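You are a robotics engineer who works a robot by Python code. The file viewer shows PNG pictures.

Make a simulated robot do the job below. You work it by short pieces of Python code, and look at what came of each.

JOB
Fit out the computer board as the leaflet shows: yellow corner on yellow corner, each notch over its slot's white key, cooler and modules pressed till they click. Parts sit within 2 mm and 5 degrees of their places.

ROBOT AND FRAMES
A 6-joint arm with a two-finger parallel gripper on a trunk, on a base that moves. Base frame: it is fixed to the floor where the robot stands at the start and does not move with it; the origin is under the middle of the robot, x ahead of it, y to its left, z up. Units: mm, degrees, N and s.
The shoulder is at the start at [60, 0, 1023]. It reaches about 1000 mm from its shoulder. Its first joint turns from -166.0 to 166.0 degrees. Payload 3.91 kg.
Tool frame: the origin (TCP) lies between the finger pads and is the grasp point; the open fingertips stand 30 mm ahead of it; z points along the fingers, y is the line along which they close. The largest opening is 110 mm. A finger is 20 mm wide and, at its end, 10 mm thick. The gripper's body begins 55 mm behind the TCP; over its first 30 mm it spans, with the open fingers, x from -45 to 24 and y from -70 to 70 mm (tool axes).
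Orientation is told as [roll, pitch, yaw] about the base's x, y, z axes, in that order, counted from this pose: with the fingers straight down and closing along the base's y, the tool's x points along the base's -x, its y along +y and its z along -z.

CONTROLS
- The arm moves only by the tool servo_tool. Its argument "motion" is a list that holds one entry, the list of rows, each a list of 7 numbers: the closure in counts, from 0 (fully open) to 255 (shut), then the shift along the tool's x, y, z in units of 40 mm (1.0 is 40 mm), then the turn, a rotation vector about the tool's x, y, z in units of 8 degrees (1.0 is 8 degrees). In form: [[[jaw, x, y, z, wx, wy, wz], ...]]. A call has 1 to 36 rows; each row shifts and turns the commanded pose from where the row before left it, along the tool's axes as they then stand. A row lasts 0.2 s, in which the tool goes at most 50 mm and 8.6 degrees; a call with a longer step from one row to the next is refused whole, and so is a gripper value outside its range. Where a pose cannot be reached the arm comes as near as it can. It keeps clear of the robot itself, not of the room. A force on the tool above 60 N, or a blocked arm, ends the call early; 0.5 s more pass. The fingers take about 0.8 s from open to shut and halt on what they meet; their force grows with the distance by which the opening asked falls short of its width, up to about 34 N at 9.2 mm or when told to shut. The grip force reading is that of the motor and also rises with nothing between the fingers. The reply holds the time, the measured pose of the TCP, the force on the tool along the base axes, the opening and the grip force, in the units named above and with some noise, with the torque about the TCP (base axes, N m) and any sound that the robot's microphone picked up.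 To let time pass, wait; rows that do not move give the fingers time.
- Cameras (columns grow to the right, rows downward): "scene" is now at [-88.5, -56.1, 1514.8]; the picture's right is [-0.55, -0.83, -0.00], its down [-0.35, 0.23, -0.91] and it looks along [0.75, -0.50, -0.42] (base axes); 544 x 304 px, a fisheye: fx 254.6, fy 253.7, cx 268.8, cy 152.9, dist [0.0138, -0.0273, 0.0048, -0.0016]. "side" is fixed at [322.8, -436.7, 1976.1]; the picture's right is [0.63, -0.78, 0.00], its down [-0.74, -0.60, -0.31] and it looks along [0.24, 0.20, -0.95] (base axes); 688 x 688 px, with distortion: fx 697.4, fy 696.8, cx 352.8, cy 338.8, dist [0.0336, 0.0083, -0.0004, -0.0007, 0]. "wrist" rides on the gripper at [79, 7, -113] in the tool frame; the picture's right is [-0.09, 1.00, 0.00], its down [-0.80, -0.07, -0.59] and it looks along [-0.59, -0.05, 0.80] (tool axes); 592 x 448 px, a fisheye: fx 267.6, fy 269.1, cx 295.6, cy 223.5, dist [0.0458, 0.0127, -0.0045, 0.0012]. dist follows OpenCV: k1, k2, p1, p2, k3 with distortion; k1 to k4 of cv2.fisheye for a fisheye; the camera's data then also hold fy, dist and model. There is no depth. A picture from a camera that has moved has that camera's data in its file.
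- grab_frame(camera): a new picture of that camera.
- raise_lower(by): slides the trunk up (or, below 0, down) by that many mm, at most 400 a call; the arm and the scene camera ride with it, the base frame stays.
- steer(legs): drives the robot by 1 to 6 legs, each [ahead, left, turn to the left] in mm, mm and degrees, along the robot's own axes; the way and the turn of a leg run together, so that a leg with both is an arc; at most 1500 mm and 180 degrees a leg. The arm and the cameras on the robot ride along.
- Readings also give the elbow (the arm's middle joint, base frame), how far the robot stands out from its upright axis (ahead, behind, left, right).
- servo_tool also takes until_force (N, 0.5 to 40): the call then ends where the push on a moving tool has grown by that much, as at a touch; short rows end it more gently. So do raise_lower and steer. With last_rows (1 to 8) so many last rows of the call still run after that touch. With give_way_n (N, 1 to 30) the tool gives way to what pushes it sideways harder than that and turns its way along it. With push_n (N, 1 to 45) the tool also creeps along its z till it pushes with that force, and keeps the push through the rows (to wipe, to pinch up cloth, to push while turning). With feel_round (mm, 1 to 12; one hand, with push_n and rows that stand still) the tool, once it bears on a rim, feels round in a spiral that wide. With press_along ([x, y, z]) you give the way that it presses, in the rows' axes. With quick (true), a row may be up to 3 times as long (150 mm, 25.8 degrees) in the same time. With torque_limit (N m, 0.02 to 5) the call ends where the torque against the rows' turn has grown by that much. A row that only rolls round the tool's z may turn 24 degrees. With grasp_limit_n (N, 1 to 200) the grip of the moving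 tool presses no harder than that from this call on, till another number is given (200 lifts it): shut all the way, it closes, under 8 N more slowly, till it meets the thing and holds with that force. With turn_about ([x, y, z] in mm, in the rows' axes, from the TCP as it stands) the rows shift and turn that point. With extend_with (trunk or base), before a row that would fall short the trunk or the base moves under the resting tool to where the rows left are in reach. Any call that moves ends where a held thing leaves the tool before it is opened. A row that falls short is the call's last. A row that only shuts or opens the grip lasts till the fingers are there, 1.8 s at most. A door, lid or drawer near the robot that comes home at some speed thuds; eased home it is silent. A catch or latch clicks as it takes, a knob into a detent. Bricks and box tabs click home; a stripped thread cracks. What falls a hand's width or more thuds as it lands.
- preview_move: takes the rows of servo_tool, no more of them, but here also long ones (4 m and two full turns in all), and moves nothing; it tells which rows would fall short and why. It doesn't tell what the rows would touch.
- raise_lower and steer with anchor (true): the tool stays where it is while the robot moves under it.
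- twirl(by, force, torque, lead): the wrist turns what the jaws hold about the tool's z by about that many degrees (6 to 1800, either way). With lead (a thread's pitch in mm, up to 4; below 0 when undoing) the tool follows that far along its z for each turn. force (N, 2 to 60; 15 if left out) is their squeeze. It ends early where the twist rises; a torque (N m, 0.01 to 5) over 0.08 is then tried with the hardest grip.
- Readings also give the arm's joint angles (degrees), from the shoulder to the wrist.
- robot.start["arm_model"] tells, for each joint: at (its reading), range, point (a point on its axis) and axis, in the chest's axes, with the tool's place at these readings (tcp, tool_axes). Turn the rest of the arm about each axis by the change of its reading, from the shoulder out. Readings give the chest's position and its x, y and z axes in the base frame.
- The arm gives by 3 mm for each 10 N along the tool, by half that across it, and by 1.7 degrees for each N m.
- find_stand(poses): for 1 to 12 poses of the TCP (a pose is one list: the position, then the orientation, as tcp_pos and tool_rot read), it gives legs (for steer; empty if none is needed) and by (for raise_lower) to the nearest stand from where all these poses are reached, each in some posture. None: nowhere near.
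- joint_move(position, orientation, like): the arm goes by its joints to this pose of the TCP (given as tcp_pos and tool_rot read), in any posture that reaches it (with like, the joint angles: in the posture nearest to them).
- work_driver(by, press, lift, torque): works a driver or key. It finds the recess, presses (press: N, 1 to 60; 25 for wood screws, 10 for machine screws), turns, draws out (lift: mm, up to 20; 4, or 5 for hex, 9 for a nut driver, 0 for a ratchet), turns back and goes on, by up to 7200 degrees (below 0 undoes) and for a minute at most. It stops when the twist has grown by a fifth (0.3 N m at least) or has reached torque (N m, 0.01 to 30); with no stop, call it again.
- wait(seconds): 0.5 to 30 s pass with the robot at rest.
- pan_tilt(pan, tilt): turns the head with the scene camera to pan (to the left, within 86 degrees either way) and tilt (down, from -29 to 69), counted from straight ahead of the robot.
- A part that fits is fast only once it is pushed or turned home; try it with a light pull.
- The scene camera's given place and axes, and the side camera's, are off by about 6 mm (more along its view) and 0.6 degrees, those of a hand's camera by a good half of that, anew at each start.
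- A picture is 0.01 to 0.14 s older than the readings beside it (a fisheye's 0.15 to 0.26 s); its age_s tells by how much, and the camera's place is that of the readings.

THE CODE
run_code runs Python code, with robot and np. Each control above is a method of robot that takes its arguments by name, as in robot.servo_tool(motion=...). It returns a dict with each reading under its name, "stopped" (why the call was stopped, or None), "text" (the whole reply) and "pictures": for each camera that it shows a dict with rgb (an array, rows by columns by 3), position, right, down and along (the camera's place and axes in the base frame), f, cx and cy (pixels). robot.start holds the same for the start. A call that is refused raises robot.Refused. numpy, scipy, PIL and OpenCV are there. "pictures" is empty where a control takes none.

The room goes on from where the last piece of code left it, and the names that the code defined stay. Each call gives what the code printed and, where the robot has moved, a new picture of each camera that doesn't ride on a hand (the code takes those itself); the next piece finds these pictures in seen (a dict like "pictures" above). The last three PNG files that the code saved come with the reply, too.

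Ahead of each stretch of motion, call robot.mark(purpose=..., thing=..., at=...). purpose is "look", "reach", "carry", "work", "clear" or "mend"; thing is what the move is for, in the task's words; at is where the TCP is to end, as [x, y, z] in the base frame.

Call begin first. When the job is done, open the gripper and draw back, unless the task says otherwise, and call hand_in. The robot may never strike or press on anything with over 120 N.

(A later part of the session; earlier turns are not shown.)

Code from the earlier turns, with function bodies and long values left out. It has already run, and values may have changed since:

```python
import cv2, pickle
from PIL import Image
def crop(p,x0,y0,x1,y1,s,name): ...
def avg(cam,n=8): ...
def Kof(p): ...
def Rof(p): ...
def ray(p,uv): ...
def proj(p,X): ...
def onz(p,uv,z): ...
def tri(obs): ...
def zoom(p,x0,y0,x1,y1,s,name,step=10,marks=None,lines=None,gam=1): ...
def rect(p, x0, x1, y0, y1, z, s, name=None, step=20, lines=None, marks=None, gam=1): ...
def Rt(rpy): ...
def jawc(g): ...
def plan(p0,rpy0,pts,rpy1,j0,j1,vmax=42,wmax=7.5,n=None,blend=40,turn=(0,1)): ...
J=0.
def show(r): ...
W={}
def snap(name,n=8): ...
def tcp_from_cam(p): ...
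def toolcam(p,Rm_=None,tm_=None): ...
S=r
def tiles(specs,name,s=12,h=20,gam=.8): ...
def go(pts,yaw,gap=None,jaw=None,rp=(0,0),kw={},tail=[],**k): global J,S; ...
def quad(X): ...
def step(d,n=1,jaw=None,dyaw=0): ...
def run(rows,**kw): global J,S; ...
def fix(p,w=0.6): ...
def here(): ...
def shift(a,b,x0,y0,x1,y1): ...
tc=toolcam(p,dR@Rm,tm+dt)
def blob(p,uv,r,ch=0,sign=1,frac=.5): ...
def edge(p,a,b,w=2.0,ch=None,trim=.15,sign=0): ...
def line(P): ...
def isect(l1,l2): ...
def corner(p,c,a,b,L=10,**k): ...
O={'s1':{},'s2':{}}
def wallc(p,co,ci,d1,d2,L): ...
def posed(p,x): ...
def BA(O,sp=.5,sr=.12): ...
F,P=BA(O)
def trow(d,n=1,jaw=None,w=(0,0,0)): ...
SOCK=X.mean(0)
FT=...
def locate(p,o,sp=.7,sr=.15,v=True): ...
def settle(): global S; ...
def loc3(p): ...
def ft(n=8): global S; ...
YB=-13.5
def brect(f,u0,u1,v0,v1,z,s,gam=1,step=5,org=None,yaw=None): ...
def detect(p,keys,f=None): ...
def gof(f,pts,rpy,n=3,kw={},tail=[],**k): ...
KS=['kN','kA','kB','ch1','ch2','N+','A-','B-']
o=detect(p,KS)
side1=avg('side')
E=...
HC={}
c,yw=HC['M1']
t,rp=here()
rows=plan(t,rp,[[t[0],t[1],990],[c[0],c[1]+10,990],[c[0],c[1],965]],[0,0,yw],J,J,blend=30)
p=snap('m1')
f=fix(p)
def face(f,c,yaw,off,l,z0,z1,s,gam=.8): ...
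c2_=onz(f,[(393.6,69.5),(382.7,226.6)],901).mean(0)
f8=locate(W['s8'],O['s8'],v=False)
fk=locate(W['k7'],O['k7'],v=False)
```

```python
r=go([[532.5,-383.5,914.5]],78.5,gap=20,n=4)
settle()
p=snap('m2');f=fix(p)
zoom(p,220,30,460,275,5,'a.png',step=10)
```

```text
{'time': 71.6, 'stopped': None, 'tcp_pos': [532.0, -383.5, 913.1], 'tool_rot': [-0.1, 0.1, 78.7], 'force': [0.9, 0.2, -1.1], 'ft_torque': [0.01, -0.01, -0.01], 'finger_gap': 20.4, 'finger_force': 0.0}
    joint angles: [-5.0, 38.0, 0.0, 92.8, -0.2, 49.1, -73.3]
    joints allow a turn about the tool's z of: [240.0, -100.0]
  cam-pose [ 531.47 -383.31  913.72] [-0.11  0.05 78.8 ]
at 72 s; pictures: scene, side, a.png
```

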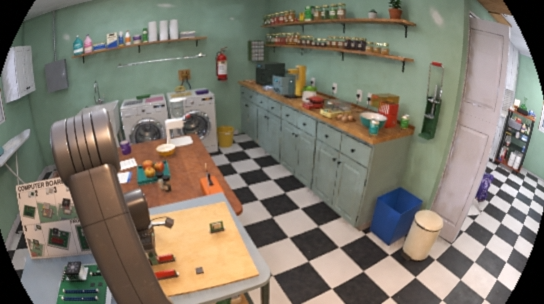

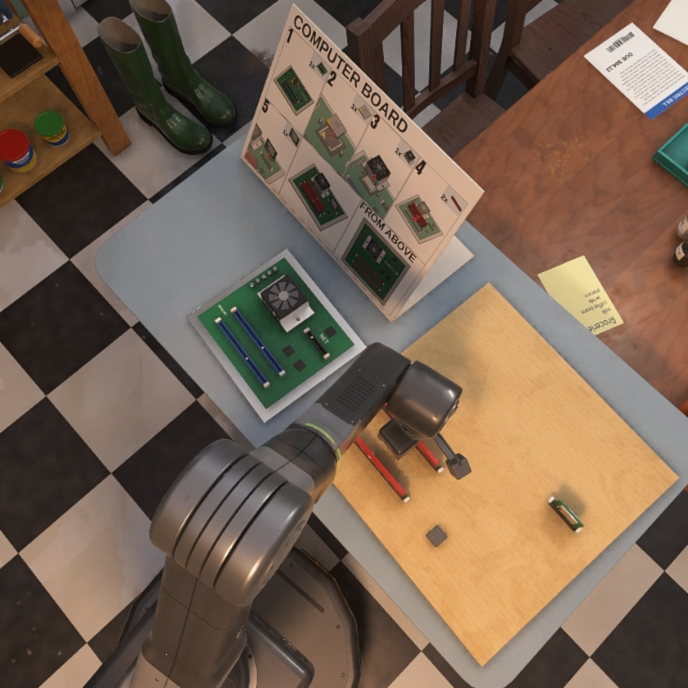

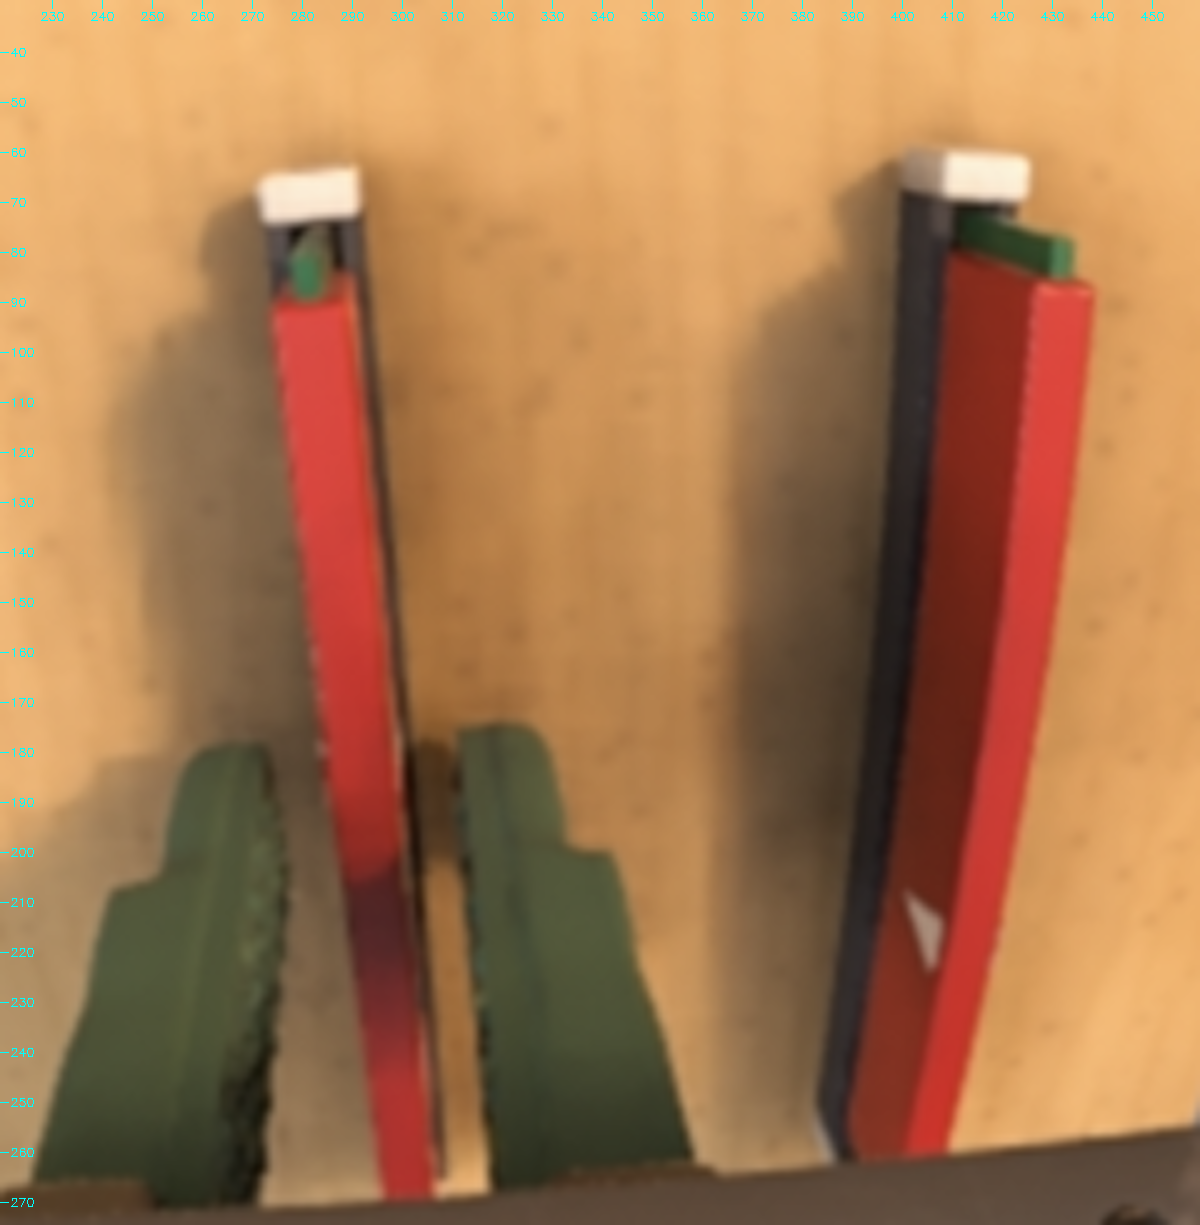

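```python
OM={'m1':dict(a=(283,75.3),b=(393.6,69.5),c=(384.3,55.5),d=(282.4,61),e=(382.4,179.5),g=(393,63.3)),'m2':dict(a=(281.6,90.3),b=(432.4,86.8),c=(417,65.2),d=(281.6,68.7),e=(406,224),g=(432,77.3))}
FM,PM=BA(OM);print(PM)
r=run([[255,0,0,0,0,0,0]]*3)
p=snap('m3');f=fix(p)
zoom(p,255,55,315,115,16,'a.png',step=5)
zoom(p,220,30,460,275,5,'b.png',step=10)
```

```text
rms 0.3942448081469291 1.3675283518092556
[[-0.37  0.37 -0.01  0.02  0.02  0.  ]
 [ 0.37 -0.37  0.01 -0.   -0.01 -0.  ]]
{'a': array([ 519.39, -444.29,  905.09]), 'b': array([ 452.35, -430.62,  902.21]), 'c': array([ 450.69, -438.56,  882.65]), 'd': array([ 518.42, -451.8 ,  880.49]), 'e': array([ 471.32, -354.8 ,  901.21]), 'g': array([ 451.39, -434.59,  900.61])}
{'time': 73.5, 'stopped': None, 'tcp_pos': [532.0, -383.7, 913.6], 'tool_rot': [-0.1, 0.1, 78.8], 'force': [-0.4, -0.2, -0.2], 'ft_torque': [-0.01, 0.02, -0.02], 'finger_gap': 5.8, 'finger_force': 34.3}
    mean force: [-0.02, 0.07, 0.09]
    joint angles: [-5.0, 38.0, 0.0, 92.7, -0.2, 49.2, -73.3]
    joints allow a turn about the tool's z of: [240.0, -100.0]
  cam-pose [ 531.45 -383.52  914.16] [-0.09  0.06 78.86]
at 74 s; pictures: scene, side, a.png, b.png
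```

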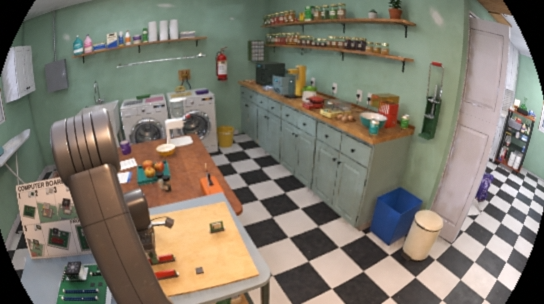

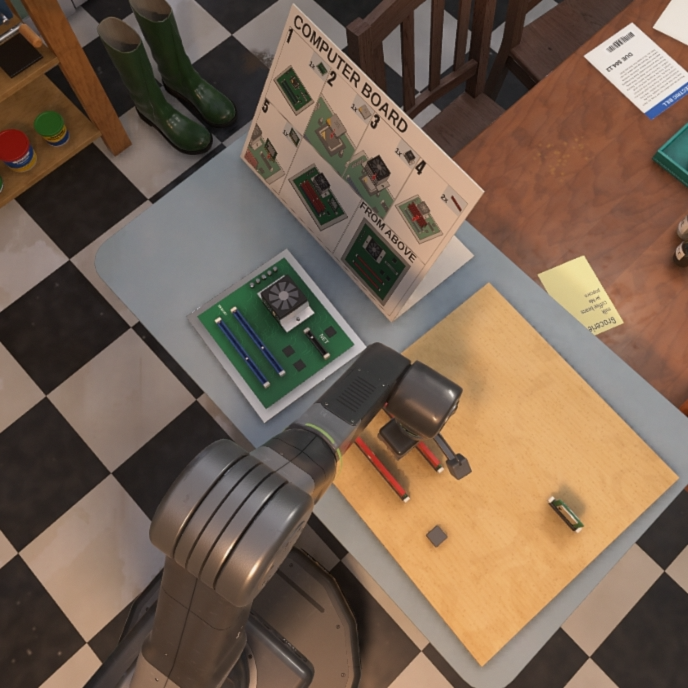

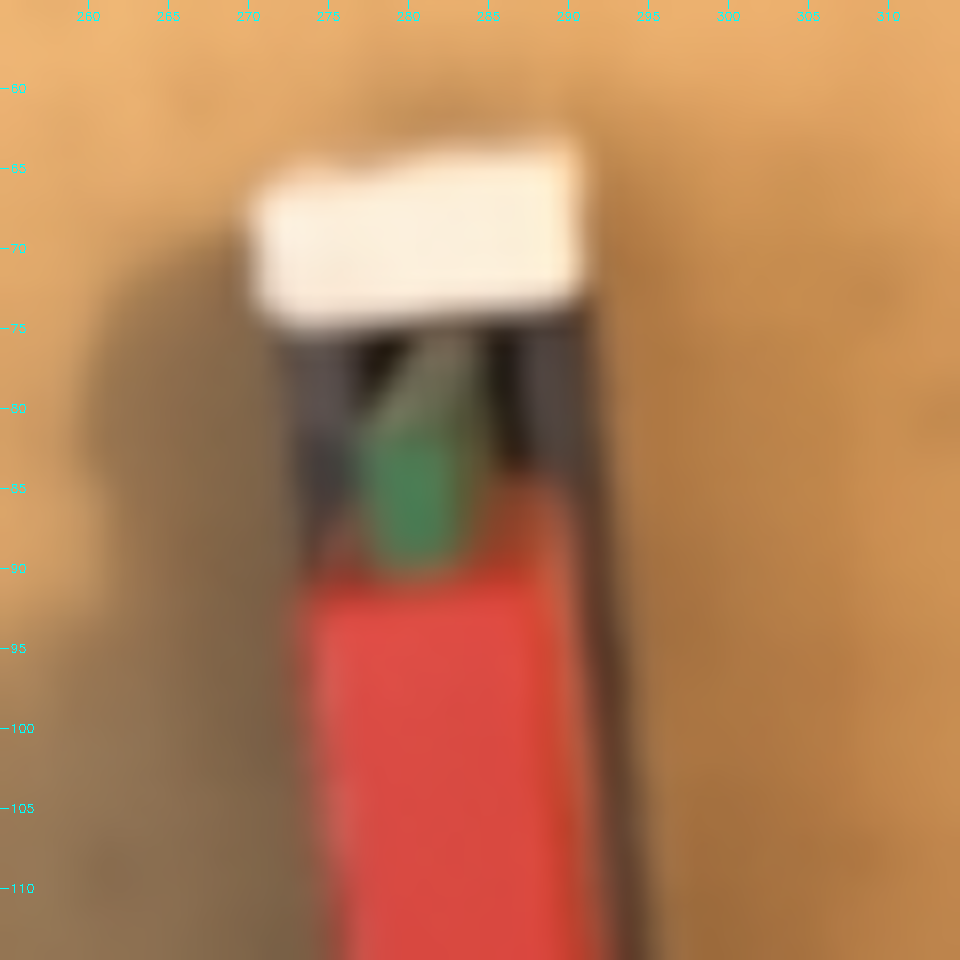

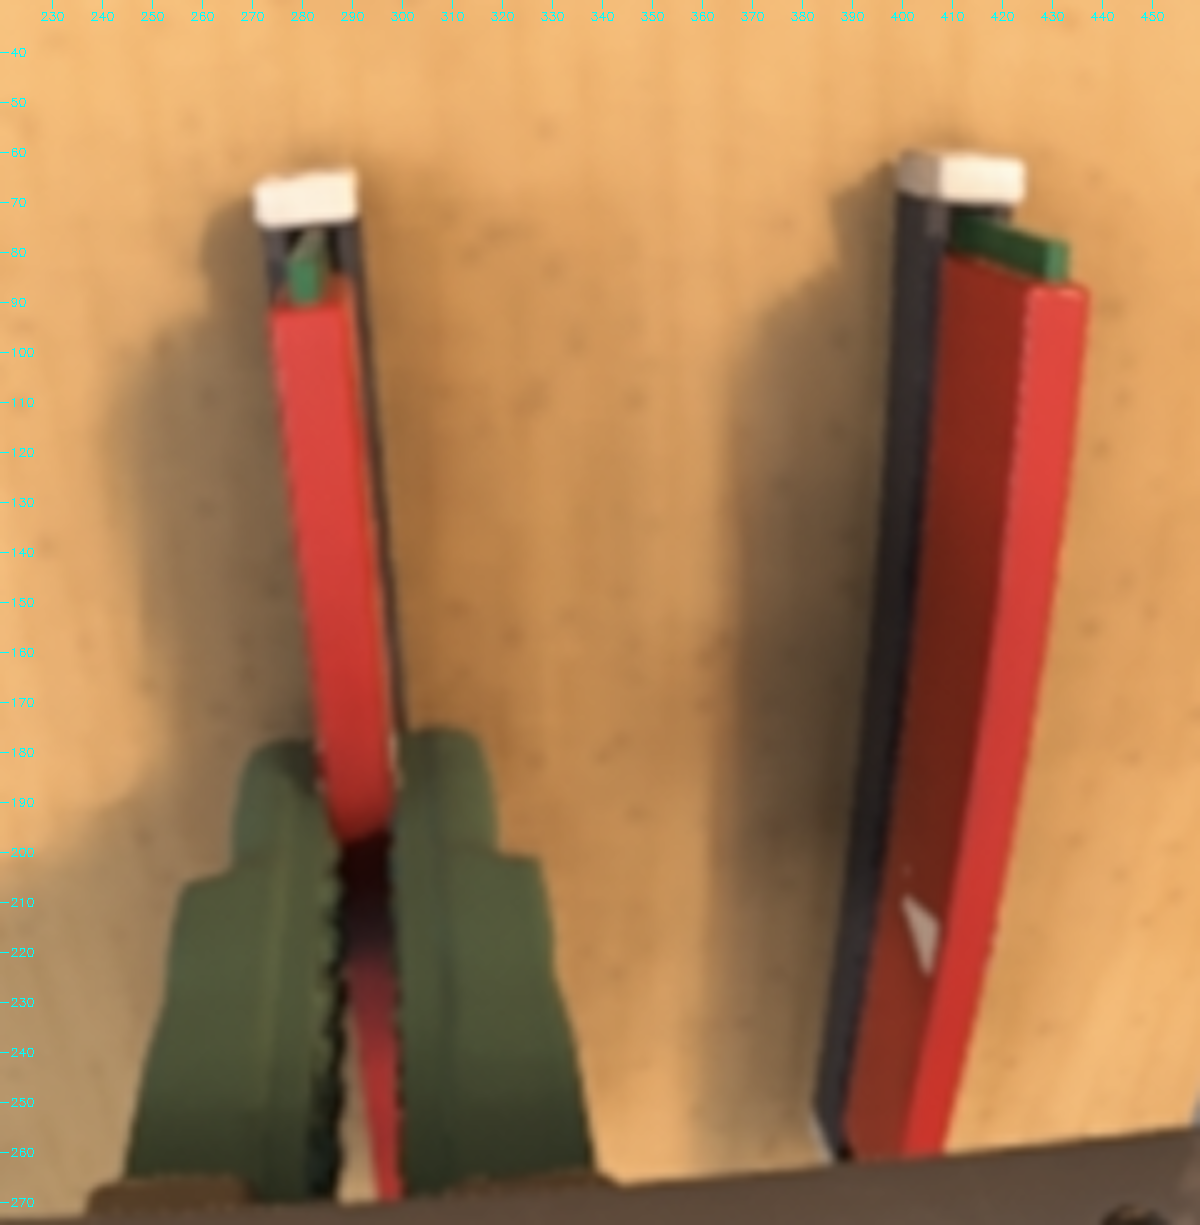

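```python
def B(u,v,z):
    a=np.radians(YB);return np.array([SOCK[0]+u*np.cos(a)-v*np.sin(a),SOCK[1]+u*np.sin(a)+v*np.cos(a),z])
def iB(X):
    a=np.radians(YB);d=np.atleast_2d(X)-[SOCK[0],SOCK[1],0];return np.c_[d[:,0]*np.cos(a)+d[:,1]*np.sin(a),-d[:,0]*np.sin(a)+d[:,1]*np.cos(a),d[:,2]].squeeze()
# extend the board map
FT.update({'ch3':FT['ch2'],'N-':FT['N+'],'A+':(12,0,1,.7),'B+':(12,0,1,.7)})
P.update({'ch3':B(-44,-97,875),'N-':B(0,-113.4,885),'A+':B(-74.3,43.6,885),'B+':B(-105,43.6,885)})
for v,ks in dict(s1=['ch3','A+','B+'],s2=['A+','B+'],s8=['ch3','N-','B+'],k4=['ch3','B+'],k5=['A+','B+'],k7=['A+','B+'],s6=['A+','B+']).items():
    O[v].update(detect(W[v],ks,locate(W[v],{k:x for k,x in O[v].items() if k in P},v=False)))
OO={v:{k:x for k,x in O[v].items() if k in FT} for v in ('s1','s2','s3c','s6','s8','k4','k5','k7')}
F2,P2=BA(OO)
for k in P2: print(k,iB(P2[k]),iB(P[k]))
SA=B(-74.2,-24.8,885)
robot.mark(purpose='carry',thing='first memory module',at=[float(SA[0]),float(SA[1]),921])
t,rp=here()
r=go([[t[0],t[1],975],[SA[0],SA[1]-5,975],[SA[0],SA[1],942]],76.5,blend=30,turn=(.12,1))
settle()
p=snap('m4');f=fix(p)
KA=['kN','kB','ch1','ch2','ch3','N+','B-']
o=detect(p,KA);f=locate(p,o);O['m4']=o
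zoom(p,100,0,400,275,4,'a.png',step=20,marks=list(o.values()))
zoom(p,255,50,315,110,16,'b.png',step=5)
```

```text
rms 0.4455793201685972 2.8213151314782863
[[-0.34  0.29  0.05  0.04  0.02  0.02]
 [-0.09 -0.04 -0.23  0.03  0.    0.07]
 [ 0.12 -0.3   0.15 -0.01  0.01  0.04]
 [ 0.98 -0.73  0.22 -0.01  0.    0.03]
 [ 0.28 -0.12 -0.12 -0.   -0.03 -0.06]
 [ 0.34 -0.12  0.26 -0.03 -0.   -0.05]
 [-0.48  0.78 -0.23  0.    0.02 -0.01]
 [-0.55  0.31 -0.1   0.01 -0.01 -0.04]]
A+ [-74.96  45.19 883.07] [-74.3  43.6 885. ]
A- [-74.85 -93.38 884.06] [-74.32 -93.33 885.13]
B+ [-106.42   45.49  882.43] [-105.    43.6  885. ]
B- [-105.92  -93.45  883.55] [-105.06  -93.41  884.87]
N+ [ -0.26 -58.16 883.16] [ -0.03 -58.4  884.9 ]
ch1 [ 30.6  -81.84 874.79] [ 30.75 -81.95 875.25]
ch2 [-44.24 -66.99 873.75] [-43.82 -67.1  874.83]
ch3 [-44.02 -97.84 875.01] [-44. -97. 875.]
kA [-74.94 -38.17 880.67] [-74.2  -38.56 882.04]
kB [-105.75  -38.24  880.75] [-105.07  -38.41  881.7 ]
kN [ -0.16 -72.94 880.48] [ -0.15 -73.15 883.43]
pg- [ -0.25 -35.86 891.13] [ -0.08 -36.24 892.37]
{'time': 77.3, 'stopped': None, 'tcp_pos': [500.7, -92.8, 941.5], 'tool_rot': [-0.2, 0.1, 76.3], 'force': [-0.1, -0.1, -0.8], 'ft_torque': [0.03, 0.01, 0.03], 'finger_gap': 5.8, 'finger_force': 33.9}
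    joint angles: [-38.4, 39.4, 0.0, 83.8, -0.2, 56.6, -37.3]
    joints allow a turn about the tool's z of: [210.0, -130.0]
  cam-pose [500.06 -92.99 942.14] [-0.15  0.1  76.25]
corr [ 0.26 -0.14  0.33  0.01  0.01 -0.11] res {'kN': 0.9, 'kB': 0.14, 'ch1': 0.31, 'ch2': 0.67, 'ch3': 1.21, 'N+': 0.31, 'B-': 0.07} 
pose [500.26 -93.1  942.5 ] [-0.15  0.09 76.14]
at 78 s; pictures: scene, side, a.png, b.png
```

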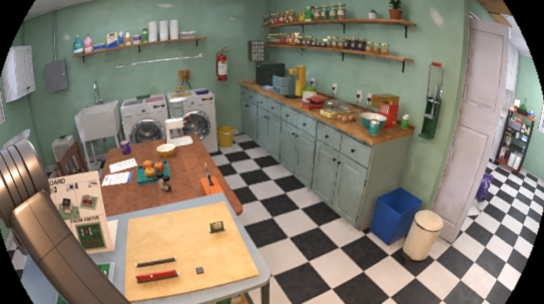

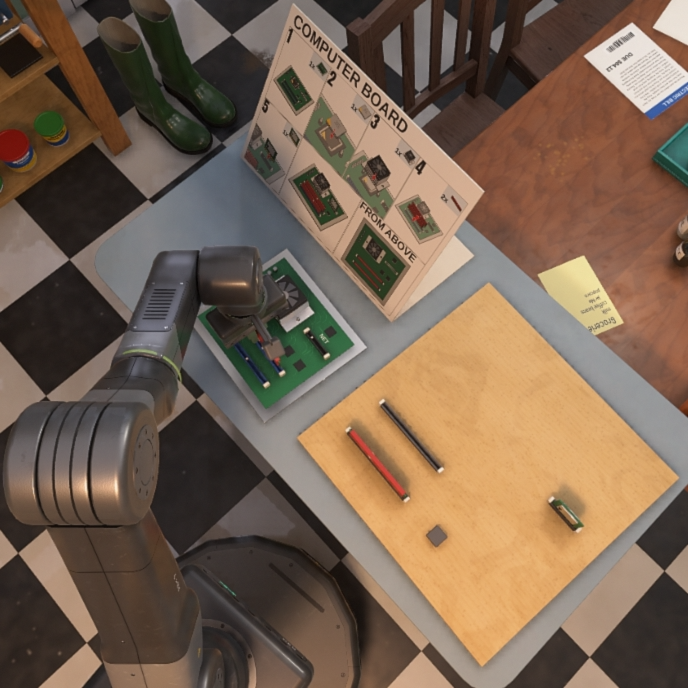

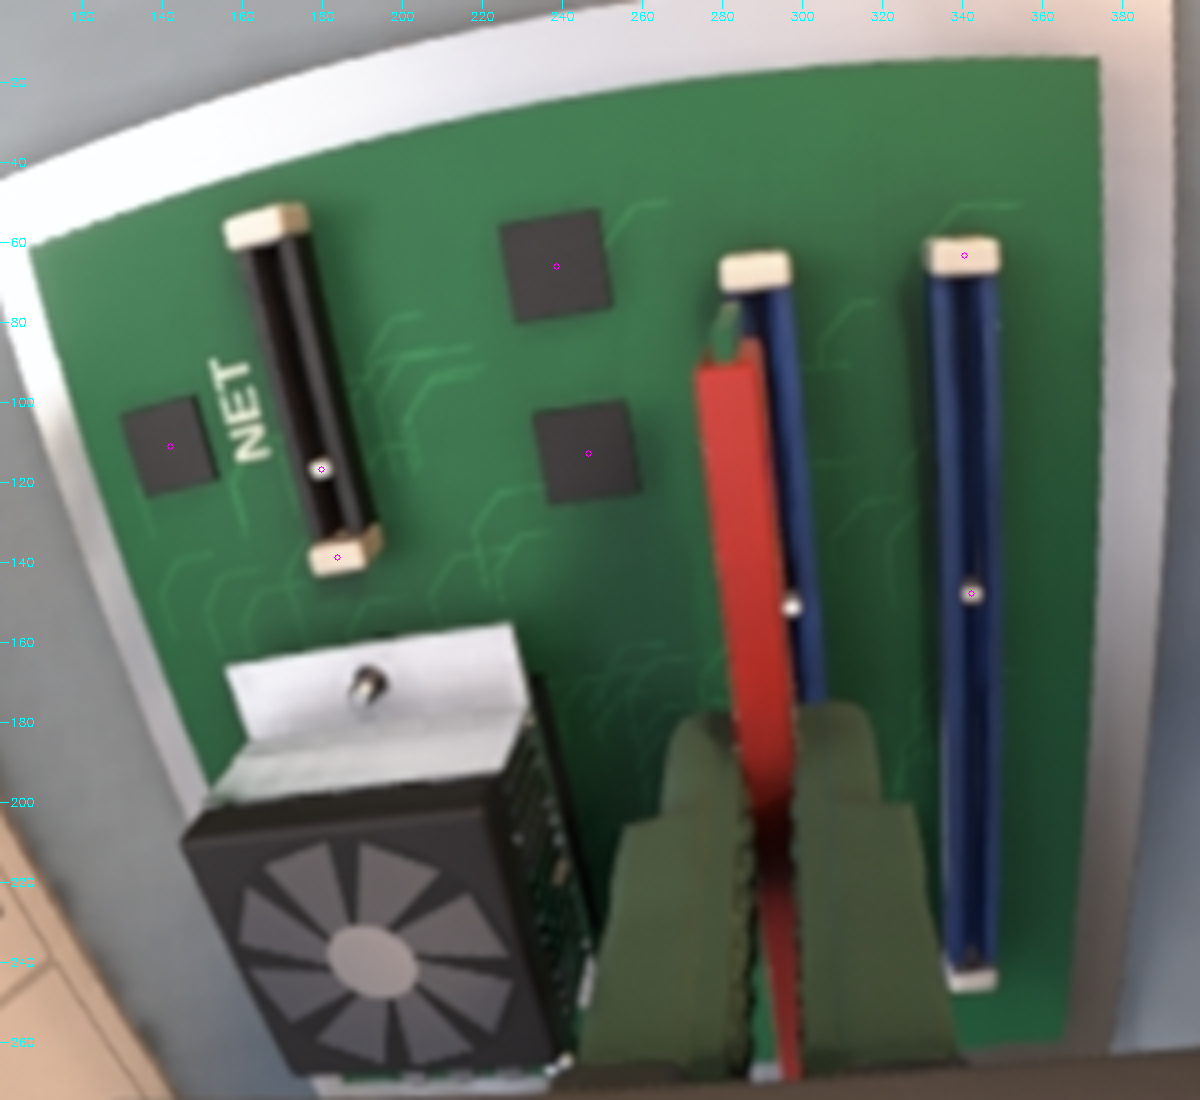

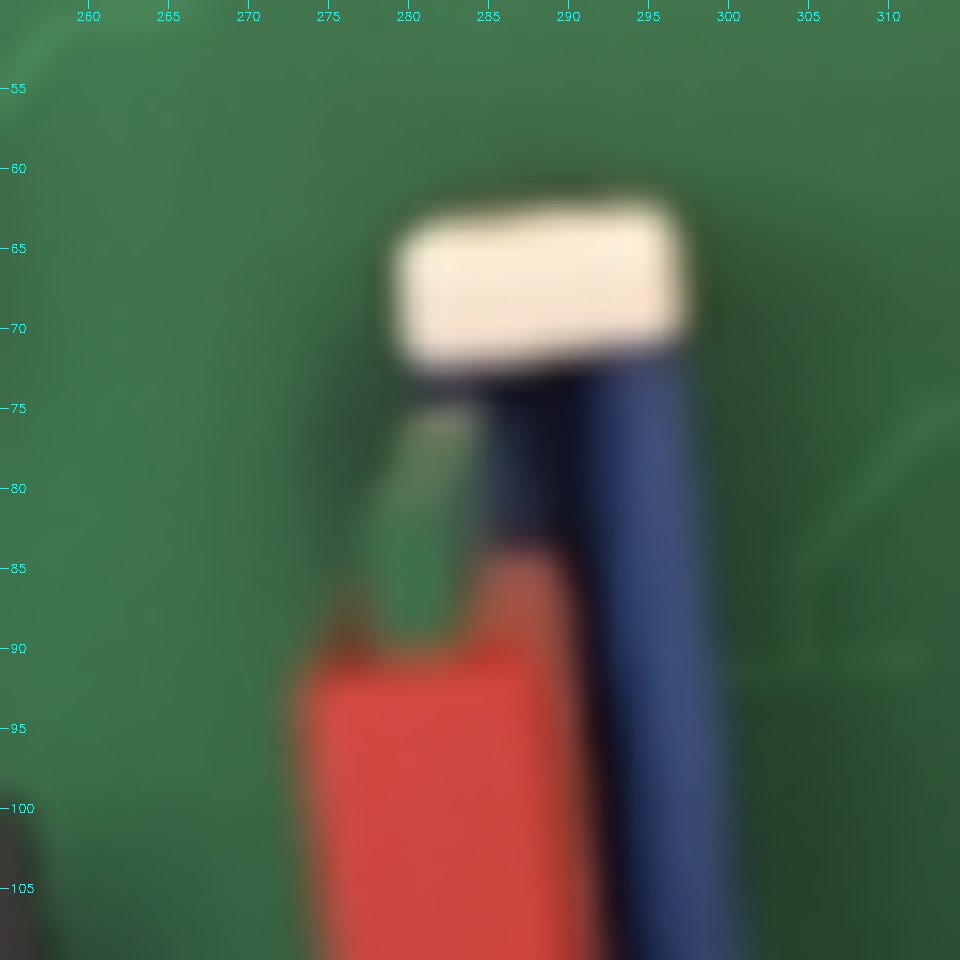

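```python
o.update({'A-':blob(p,(288,67),13,0,1,.7),'kA':blob(p,(297.3,151),5),'B+':blob(p,(342.5,244.5),9,0,1,.7)})
OO['m4']=o;F2,P2=BA(OO)
for k in P2: print(k,iB(P2[k]))
P.update(P2);f=F2['m4']
P['N-']=onz(F2['s8'],O['s8']['N-'],P['N+'][2])[0];print('N-',iB(P['N-']))
def intool(f,X): return (np.array(X)-f['t'])@f['R']
print(f['t'],f['rpy']);print({k:intool(f,P[k]) for k in('A-','kA','A+')})
print('red top end',onz(tc,(280.5,91),12),'pcb top',onz(tc,(280.5,81.5),13),'pcb bottom',onz(tc,(282.3,74.7),44))
def redline(p,z=12):
    out=[]
    for a,b in (((273.5,95),(276.5,120)),((276.5,120),(279.5,145)),((279.5,145),(282.5,170))):
        e=edge(p,a,b,w=3,ch=(1,-1,0));out.append(onz(tc,e,z).mean(0))
    return np.array(out)
print(redline(p));print(redline(W['m3']))
print(onz(tc,[(297.5,268)],12))
```

```text
rms 0.5204663268073022 2.7263719497982493
[[-0.32  0.35 -0.19  0.    0.01  0.02]
 [-0.02 -0.05 -0.18  0.07 -0.    0.08]
 [ 0.2  -0.27  0.19 -0.01  0.    0.04]
 [ 1.06 -0.74  0.32  0.03  0.    0.03]
 [ 0.34 -0.06 -0.2  -0.02 -0.04 -0.06]
 [ 0.4  -0.08  0.13 -0.05 -0.01 -0.04]
 [-0.4   0.79 -0.29 -0.    0.02 -0.  ]
 [-0.47  0.3  -0.09  0.04 -0.02 -0.03]
 [-0.35 -0.12  0.38 -0.02  0.03 -0.05]]
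A+ [-74.54  44.54 883.93]
A- [-74.92 -93.41 883.6 ]
B+ [-105.27   44.16  884.19]
B- [-105.85  -93.45  883.46]
N+ [ -0.21 -58.21 883.76]
ch1 [ 30.63 -81.81 874.96]
ch2 [-44.12 -66.96 873.97]
ch3 [-44.   -97.81 874.6 ]
kA [-74.19 -38.59 882.26]
kB [-105.65  -38.23  880.77]
kN [ -0.1  -72.92 880.87]
pg- [ -0.2  -36.   891.68]
N- [  -0.12 -113.63  883.76]
[499.66 -93.08 942.55] [-0.14  0.12 76.2 ]
{'A-': array([68.25,  2.97, 59.09]), 'kA': array([13.43,  2.52, 60.31]), 'A+': array([-69.7 ,   3.31,  58.47])}
red top end [[61.28  0.18 12.  ]] pcb top [[65.33  0.57 13.  ]] pcb bottom [[65.53 -0.06 44.  ]]
[[54.16 -3.19 12.  ]
 [42.36 -3.22 12.  ]
 [29.76 -3.18 12.  ]]
[[54.16 -3.01 12.  ]
 [42.36 -3.09 12.  ]
 [29.77 -3.06 12.  ]]
[[-45.36  -1.57  12.  ]]
at 78 s; pictures: none, as the robot has not moved
```

```python
rpy=[-0.1,0.05,76.35]
T=P['A-']-Rt(rpy)@np.array([68.7,0.1,46]);print(T)
r=gof(f,[T],rpy)
settle()
KA=['kN','kB','ch1','ch2','ch3','N+','B-','A-']
def look(name,keys,show_=('A-','kA','A+')):
    global p,f
    p=snap(name);o=detect(p,keys);f=locate(p,o);O[name]=o
    print({k:intool(f,P[k]) for k in show_})
look('m5',KA)
zoom(p,255,50,315,110,14,'b.png',step=5)
```

```text
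[496.84 -92.01 929.54]
{'time': 79.0, 'stopped': None, 'tcp_pos': [496.5, -90.9, 928.2], 'tool_rot': [-0.3, 0.2, 76.6], 'force': [-0.1, -0.4, 0.6], 'ft_torque': [-0.01, 0.02, -0.01], 'finger_gap': 5.8, 'finger_force': 33.8}
    joint angles: [-38.8, 40.5, 0.0, 84.6, -0.2, 54.8, -37.4]
    joints allow a turn about the tool's z of: [210.0, -130.0]
  cam-pose [496.65 -90.54 928.77] [-0.25  0.15 76.67]
corr [ 0.16 -0.04  0.38 -0.02  0.01 -0.02] res {'kN': 0.29, 'kB': 0.03, 'ch1': 0.1, 'ch2': 0.34, 'ch3': 0.04, 'N+': 0.4, 'B-': 0.14, 'A-': 0.18} 
pose [496.81 -90.59 929.14] [-0.24  0.17 76.65]
{'A-': array([69.98,  0.21, 45.75]), 'kA': array([15.16, -0.66, 46.92]), 'A+': array([-67.97,  -0.53,  45.01])}
at 80 s; pictures: scene, side, b.png
```

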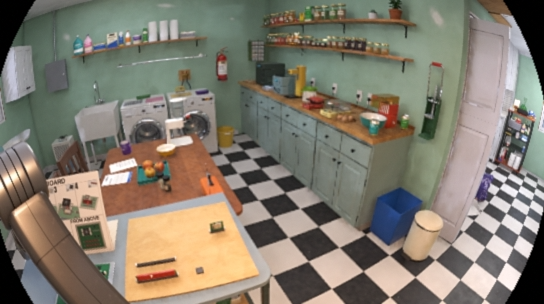

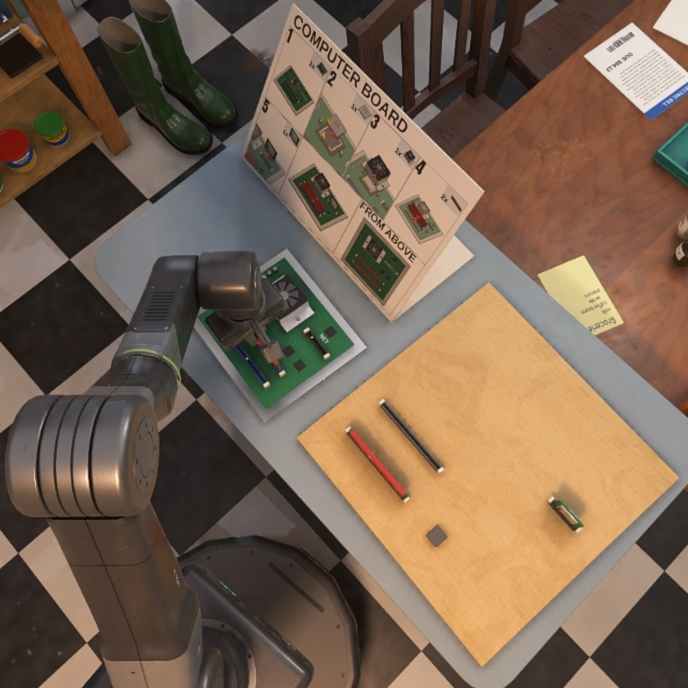

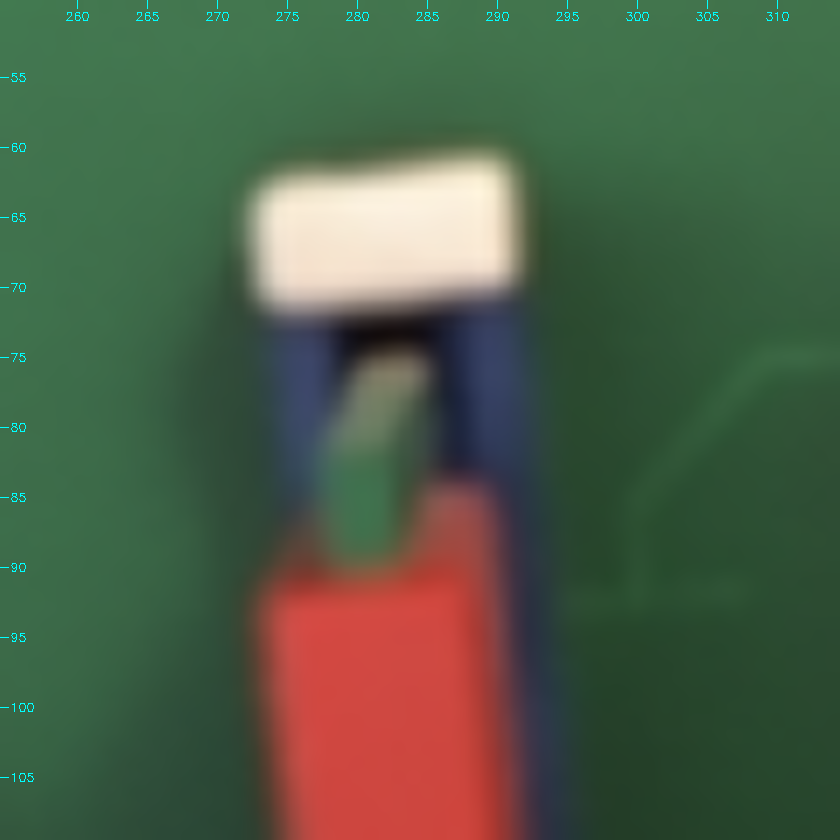

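```python
r=run(trow([1.1,-0.25,0.5],2,w=(0,0,.25))+trow([0,0,10],10),until_force=5)
settle();print(S['force'],S['ft_torque'])
look('m6',KA)
zoom(p,255,50,315,110,14,'b.png',step=5)
```

```text
{'time': 81.8, 'stopped': "stopped in row 9: the force on the tool changed by as much as was asked; the commanded pose now lies on the row's line, as far along as the tool got", 'tcp_pos': [496.1, -92.1, 925.5], 'tool_rot': [-0.1, 0.1, 76.1], 'force': [-0.6, -0.5, -0.5], 'ft_torque': [0.03, -0.01, -0.04], 'finger_gap': 5.8, 'finger_force': 33.8}
    joint angles: [-38.7, 40.7, 0.0, 84.8, -0.2, 54.4, -37.0]
    joints allow a turn about the tool's z of: [210.0, -130.0]
    stopped in row 9: the force on the tool changed by as much as was asked; the commanded pose now lies on the row's line, as far along as the tool got
  cam-pose [496.14 -92.19 925.66] [-0.03  0.09 76.15]
[0.5, -1.9, -0.4] [-0.01, -0.05, 0.0]
corr [ 0.75  0.13  0.19  0.04  0.11 -0.  ] res {'kN': 0.15, 'kB': 0.67, 'ch1': 0.19, 'ch2': 0.56, 'ch3': 0.21, 'N+': 0.11, 'B-': 0.15, 'A-': 0.31} 
pose [496.62 -92.3  926.16] [-0.08  0.11 76.13]
{'A-': array([68.32, -0.33, 42.69]), 'kA': array([13.5 , -0.71, 43.92]), 'A+': array([-69.63,   0.19,  42.1 ])}
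at 82 s; pictures: scene, side, b.png
```

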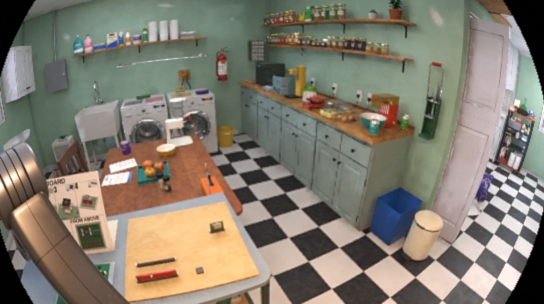

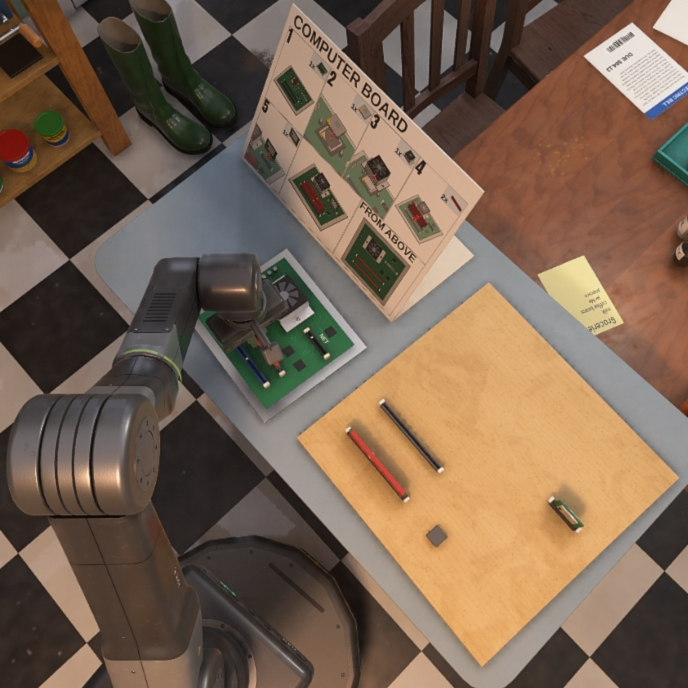

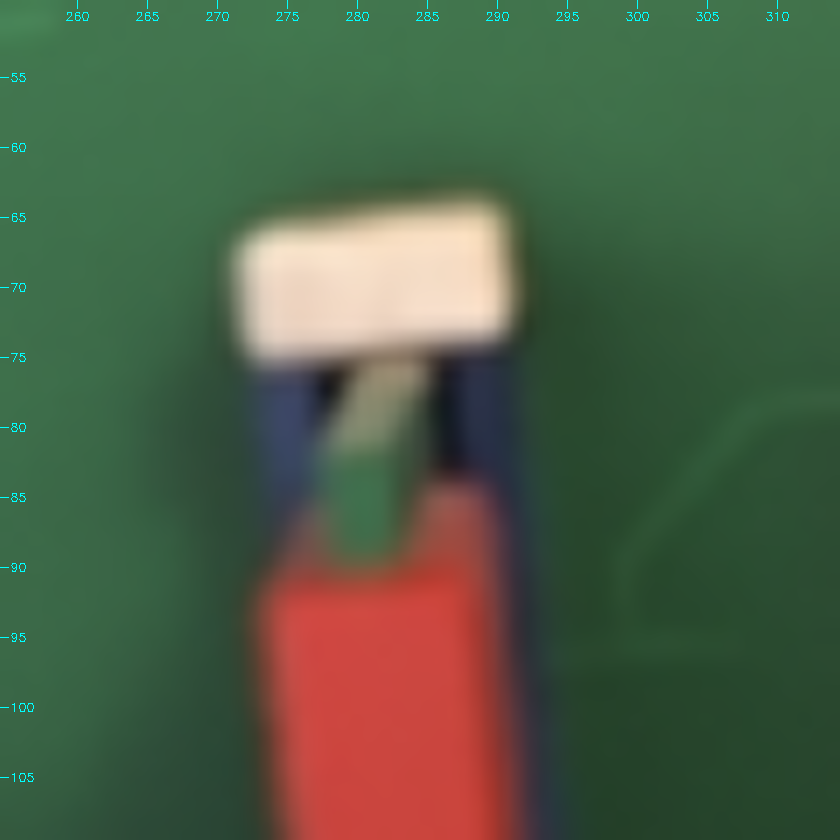

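```python
robot.mark(purpose='work',thing='first memory module',at=[496.8,-92,920])
r=run(trow([-0.7,-0.25,0],4,w=(0,0,-.15))+trow([0,0,0],4),push_n=6)
Ft,Tt=ft(2);print('contact x,y',(44*Ft[0]-Tt[1])/Ft[2],(Tt[0]+44*Ft[1])/Ft[2])
look('m7',KA)
zoom(p,255,50,315,110,14,'b.png',step=5)
```

```text
{'time': 84.1, 'stopped': None, 'tcp_pos': [496.0, -92.1, 925.4], 'tool_rot': [-0.2, 0.0, 76.1], 'force': [0.7, -2.3, 3.8], 'ft_torque': [-0.06, -0.05, 0.02], 'finger_gap': 5.8, 'finger_force': 33.7}
    mean force: [-0.29, -1.47, 5.9]
    joint angles: [-38.8, 40.7, 0.0, 84.9, -0.3, 54.2, -36.8]
    joints allow a turn about the tool's z of: [210.0, -130.0]
  cam-pose [495.89 -92.43 925.8 ] [-0.21  0.04 76.13]
F tool [ 1.99 -2.   -3.99] T tool (Nmm) [59.45 -9.43  5.15] sd [0.65 0.1  0.4  0.01 0.02 0.01]
contact x,y -24.352064805174244 7.178720312382258
corr [ 0.69  0.14  0.34  0.03  0.07 -0.04] res {'kN': 0.37, 'kB': 0.38, 'ch1': 0.16, 'ch2': 0.54, 'ch3': 0.21, 'N+': 0.37, 'B-': 0.12, 'A-': 0.35} 
pose [496.48 -92.3  926.14] [-0.2   0.08 76.16]
{'A-': array([68.31, -0.35, 42.65]), 'kA': array([13.49, -0.75, 43.9 ]), 'A+': array([-69.64,   0.1 ,  42.12])}
at 85 s; pictures: scene, side, b.png
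```

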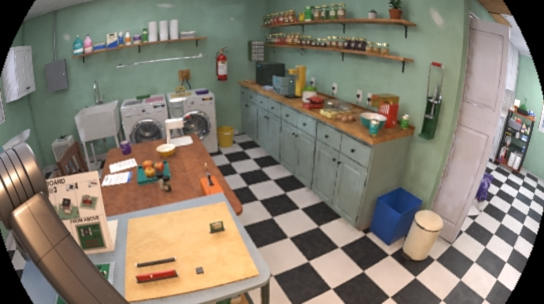

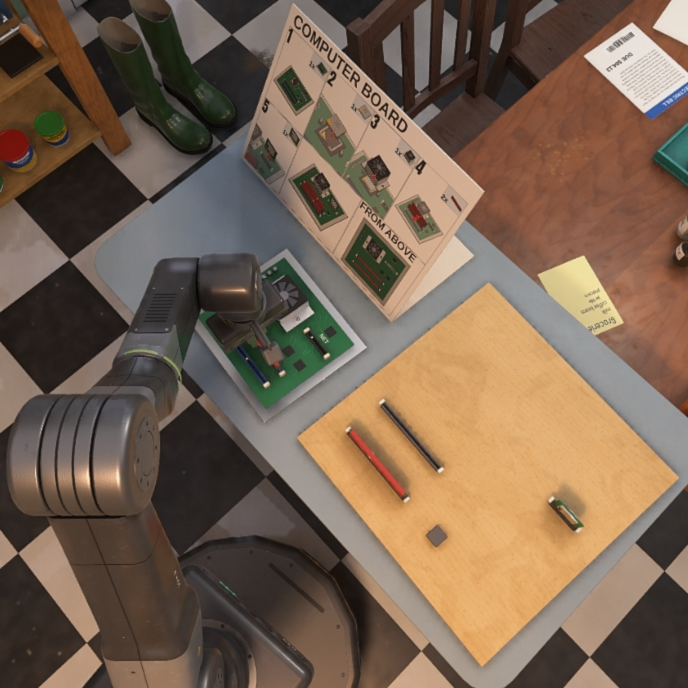

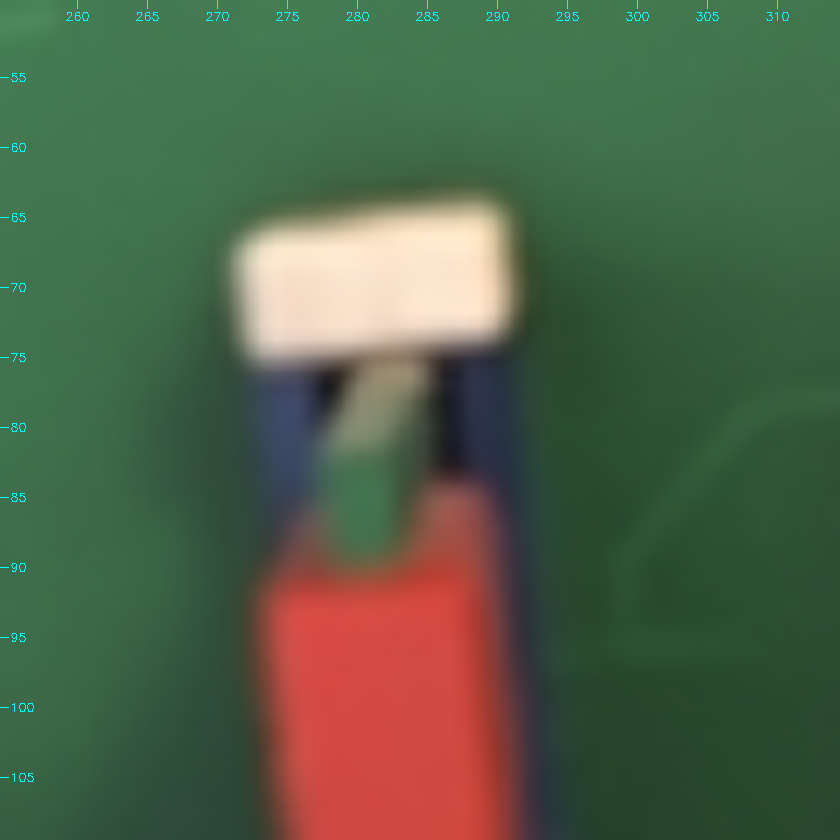

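```python
print(onz(tc,blob(W['m3'],(281,69.3),15,2),33))
r=run(trow([1.1,-0.3,0],4)+trow([0,0,0],4),push_n=7)
Ft,Tt=ft(2);print('contact x,y',(44*Ft[0]-Tt[1])/Ft[2],(Tt[0]+44*Ft[1])/Ft[2])
look('m8',KA)
zoom(p,255,50,315,110,14,'b.png',step=5)
```

```text
[[69.29  0.01 33.  ]]
{'time': 87.0, 'stopped': None, 'tcp_pos': [496.0, -92.1, 925.4], 'tool_rot': [-0.2, 0.1, 76.2], 'force': [-0.3, -2.0, 6.7], 'ft_torque': [0.05, 0.03, 0.01], 'finger_gap': 5.8, 'finger_force': 33.8}
    mean force: [-0.71, -1.46, 6.48]
    joint angles: [-38.7, 40.8, 0.0, 84.8, -0.2, 54.3, -37.0]
    joints allow a turn about the tool's z of: [210.0, -130.0]
  cam-pose [495.91 -92.45 925.76] [-0.17  0.09 76.2 ]
F tool [ 1.61  0.41 -6.55] T tool (Nmm) [-16.93  -6.17 -10.01] sd [0.1  0.35 0.35 0.02 0.01 0.  ]
contact x,y -11.762086833802957 -0.15650997880819426
corr [ 0.68  0.13  0.28  0.02  0.08 -0.03] res {'kN': 0.15, 'kB': 0.34, 'ch1': 0.15, 'ch2': 0.53, 'ch3': 0.22, 'N+': 0.14, 'B-': 0.1, 'A-': 0.34} 
pose [496.59 -92.32 926.04] [-0.09  0.09 76.16]
{'A-': array([68.31, -0.3 , 42.55]), 'kA': array([13.49, -0.71, 43.8 ]), 'A+': array([-69.64,   0.13,  42.  ])}
at 88 s; pictures: scene, side, b.png
```

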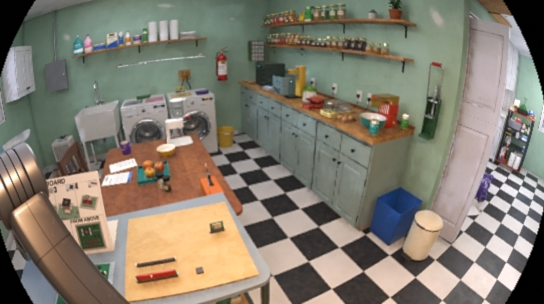

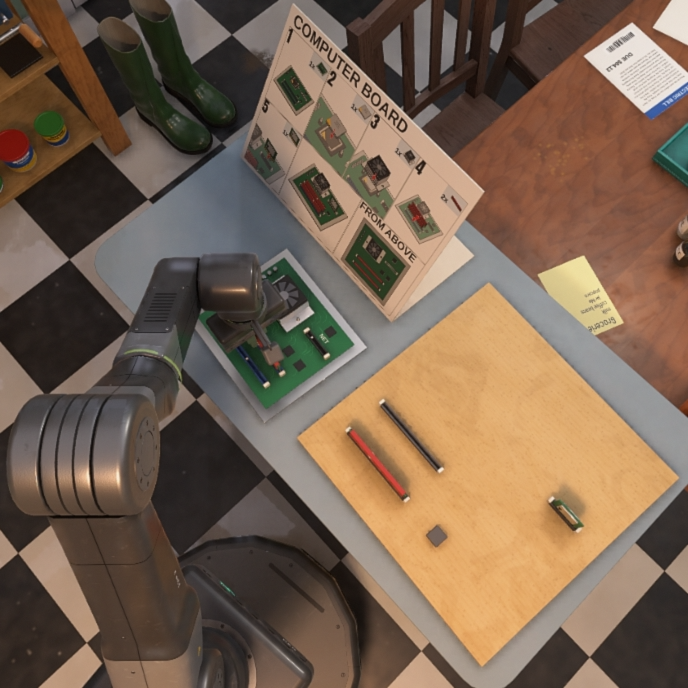

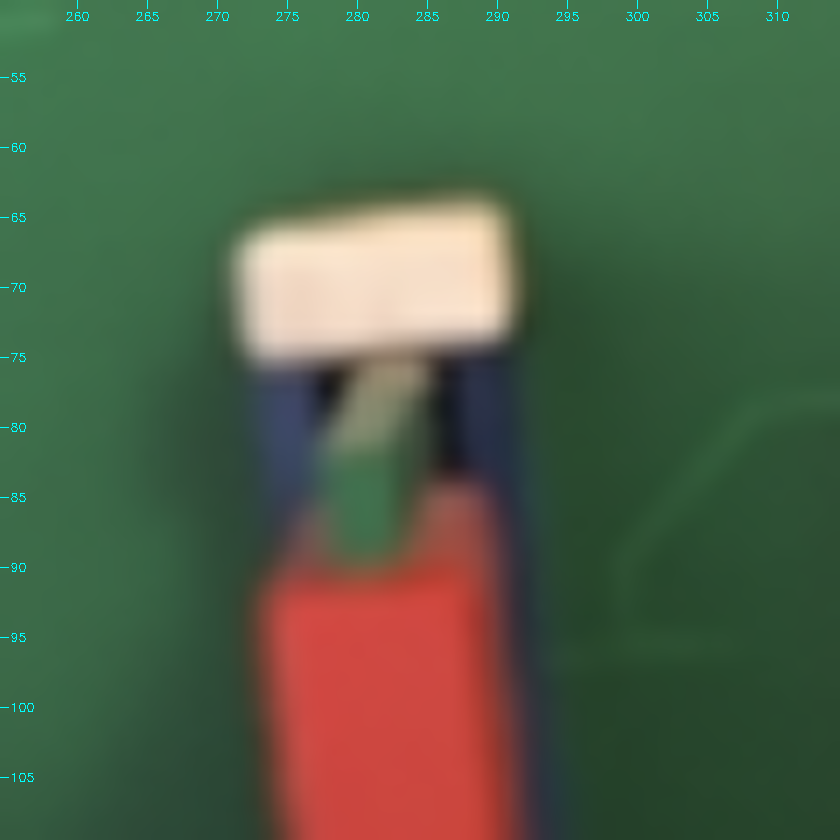

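```python
r=run(trow([0,0,0],6),push_n=17)
Ft,Tt=ft(1);print('contact x,y',(44*Ft[0]-Tt[1])/Ft[2],(Tt[0]+44*Ft[1])/Ft[2])
look('m9',KA)
zoom(p,255,50,315,110,14,'b.png',step=5)
```

```text
{'time': 89.3, 'stopped': None, 'tcp_pos': [495.2, -93.3, 923.6], 'tool_rot': [-0.3, -0.1, 76.3], 'force': [-0.4, -0.2, 15.8], 'ft_torque': [0.02, -0.02, -0.03], 'finger_gap': 5.8, 'finger_force': 34.0}
    mean force: [-0.87, -1.02, 12.66]
    joint angles: [-38.7, 41.0, 0.0, 85.1, -0.2, 53.6, -37.1]
    joints allow a turn about the tool's z of: [210.0, -130.0]
  cam-pose [495.39 -92.5  923.35] [-0.31 -0.13 76.31]
F tool [ -0.17  -0.66 -15.  ] T tool (Nmm) [-14.18 -58.19  20.33] sd [0. 0. 0. 0. 0. 0.]
contact x,y -3.386320941389914 2.8859842101884015
corr [ 1.11 -0.   -0.01 -0.03 -0.   -0.08] res {'kN': 0.12, 'kB': 0.09, 'ch1': 0.12, 'ch2': 0.36, 'ch3': 0.14, 'N+': 0.14, 'B-': 0.29, 'A-': 0.31} 
pose [496.49 -92.51 923.34] [-0.32 -0.1  76.24]
{'A-': array([68.24, -0.12, 39.63]), 'kA': array([13.43, -0.59, 41.06]), 'A+': array([-69.71,   0.14,  39.53])}
at 90 s; pictures: scene, side, b.png
```

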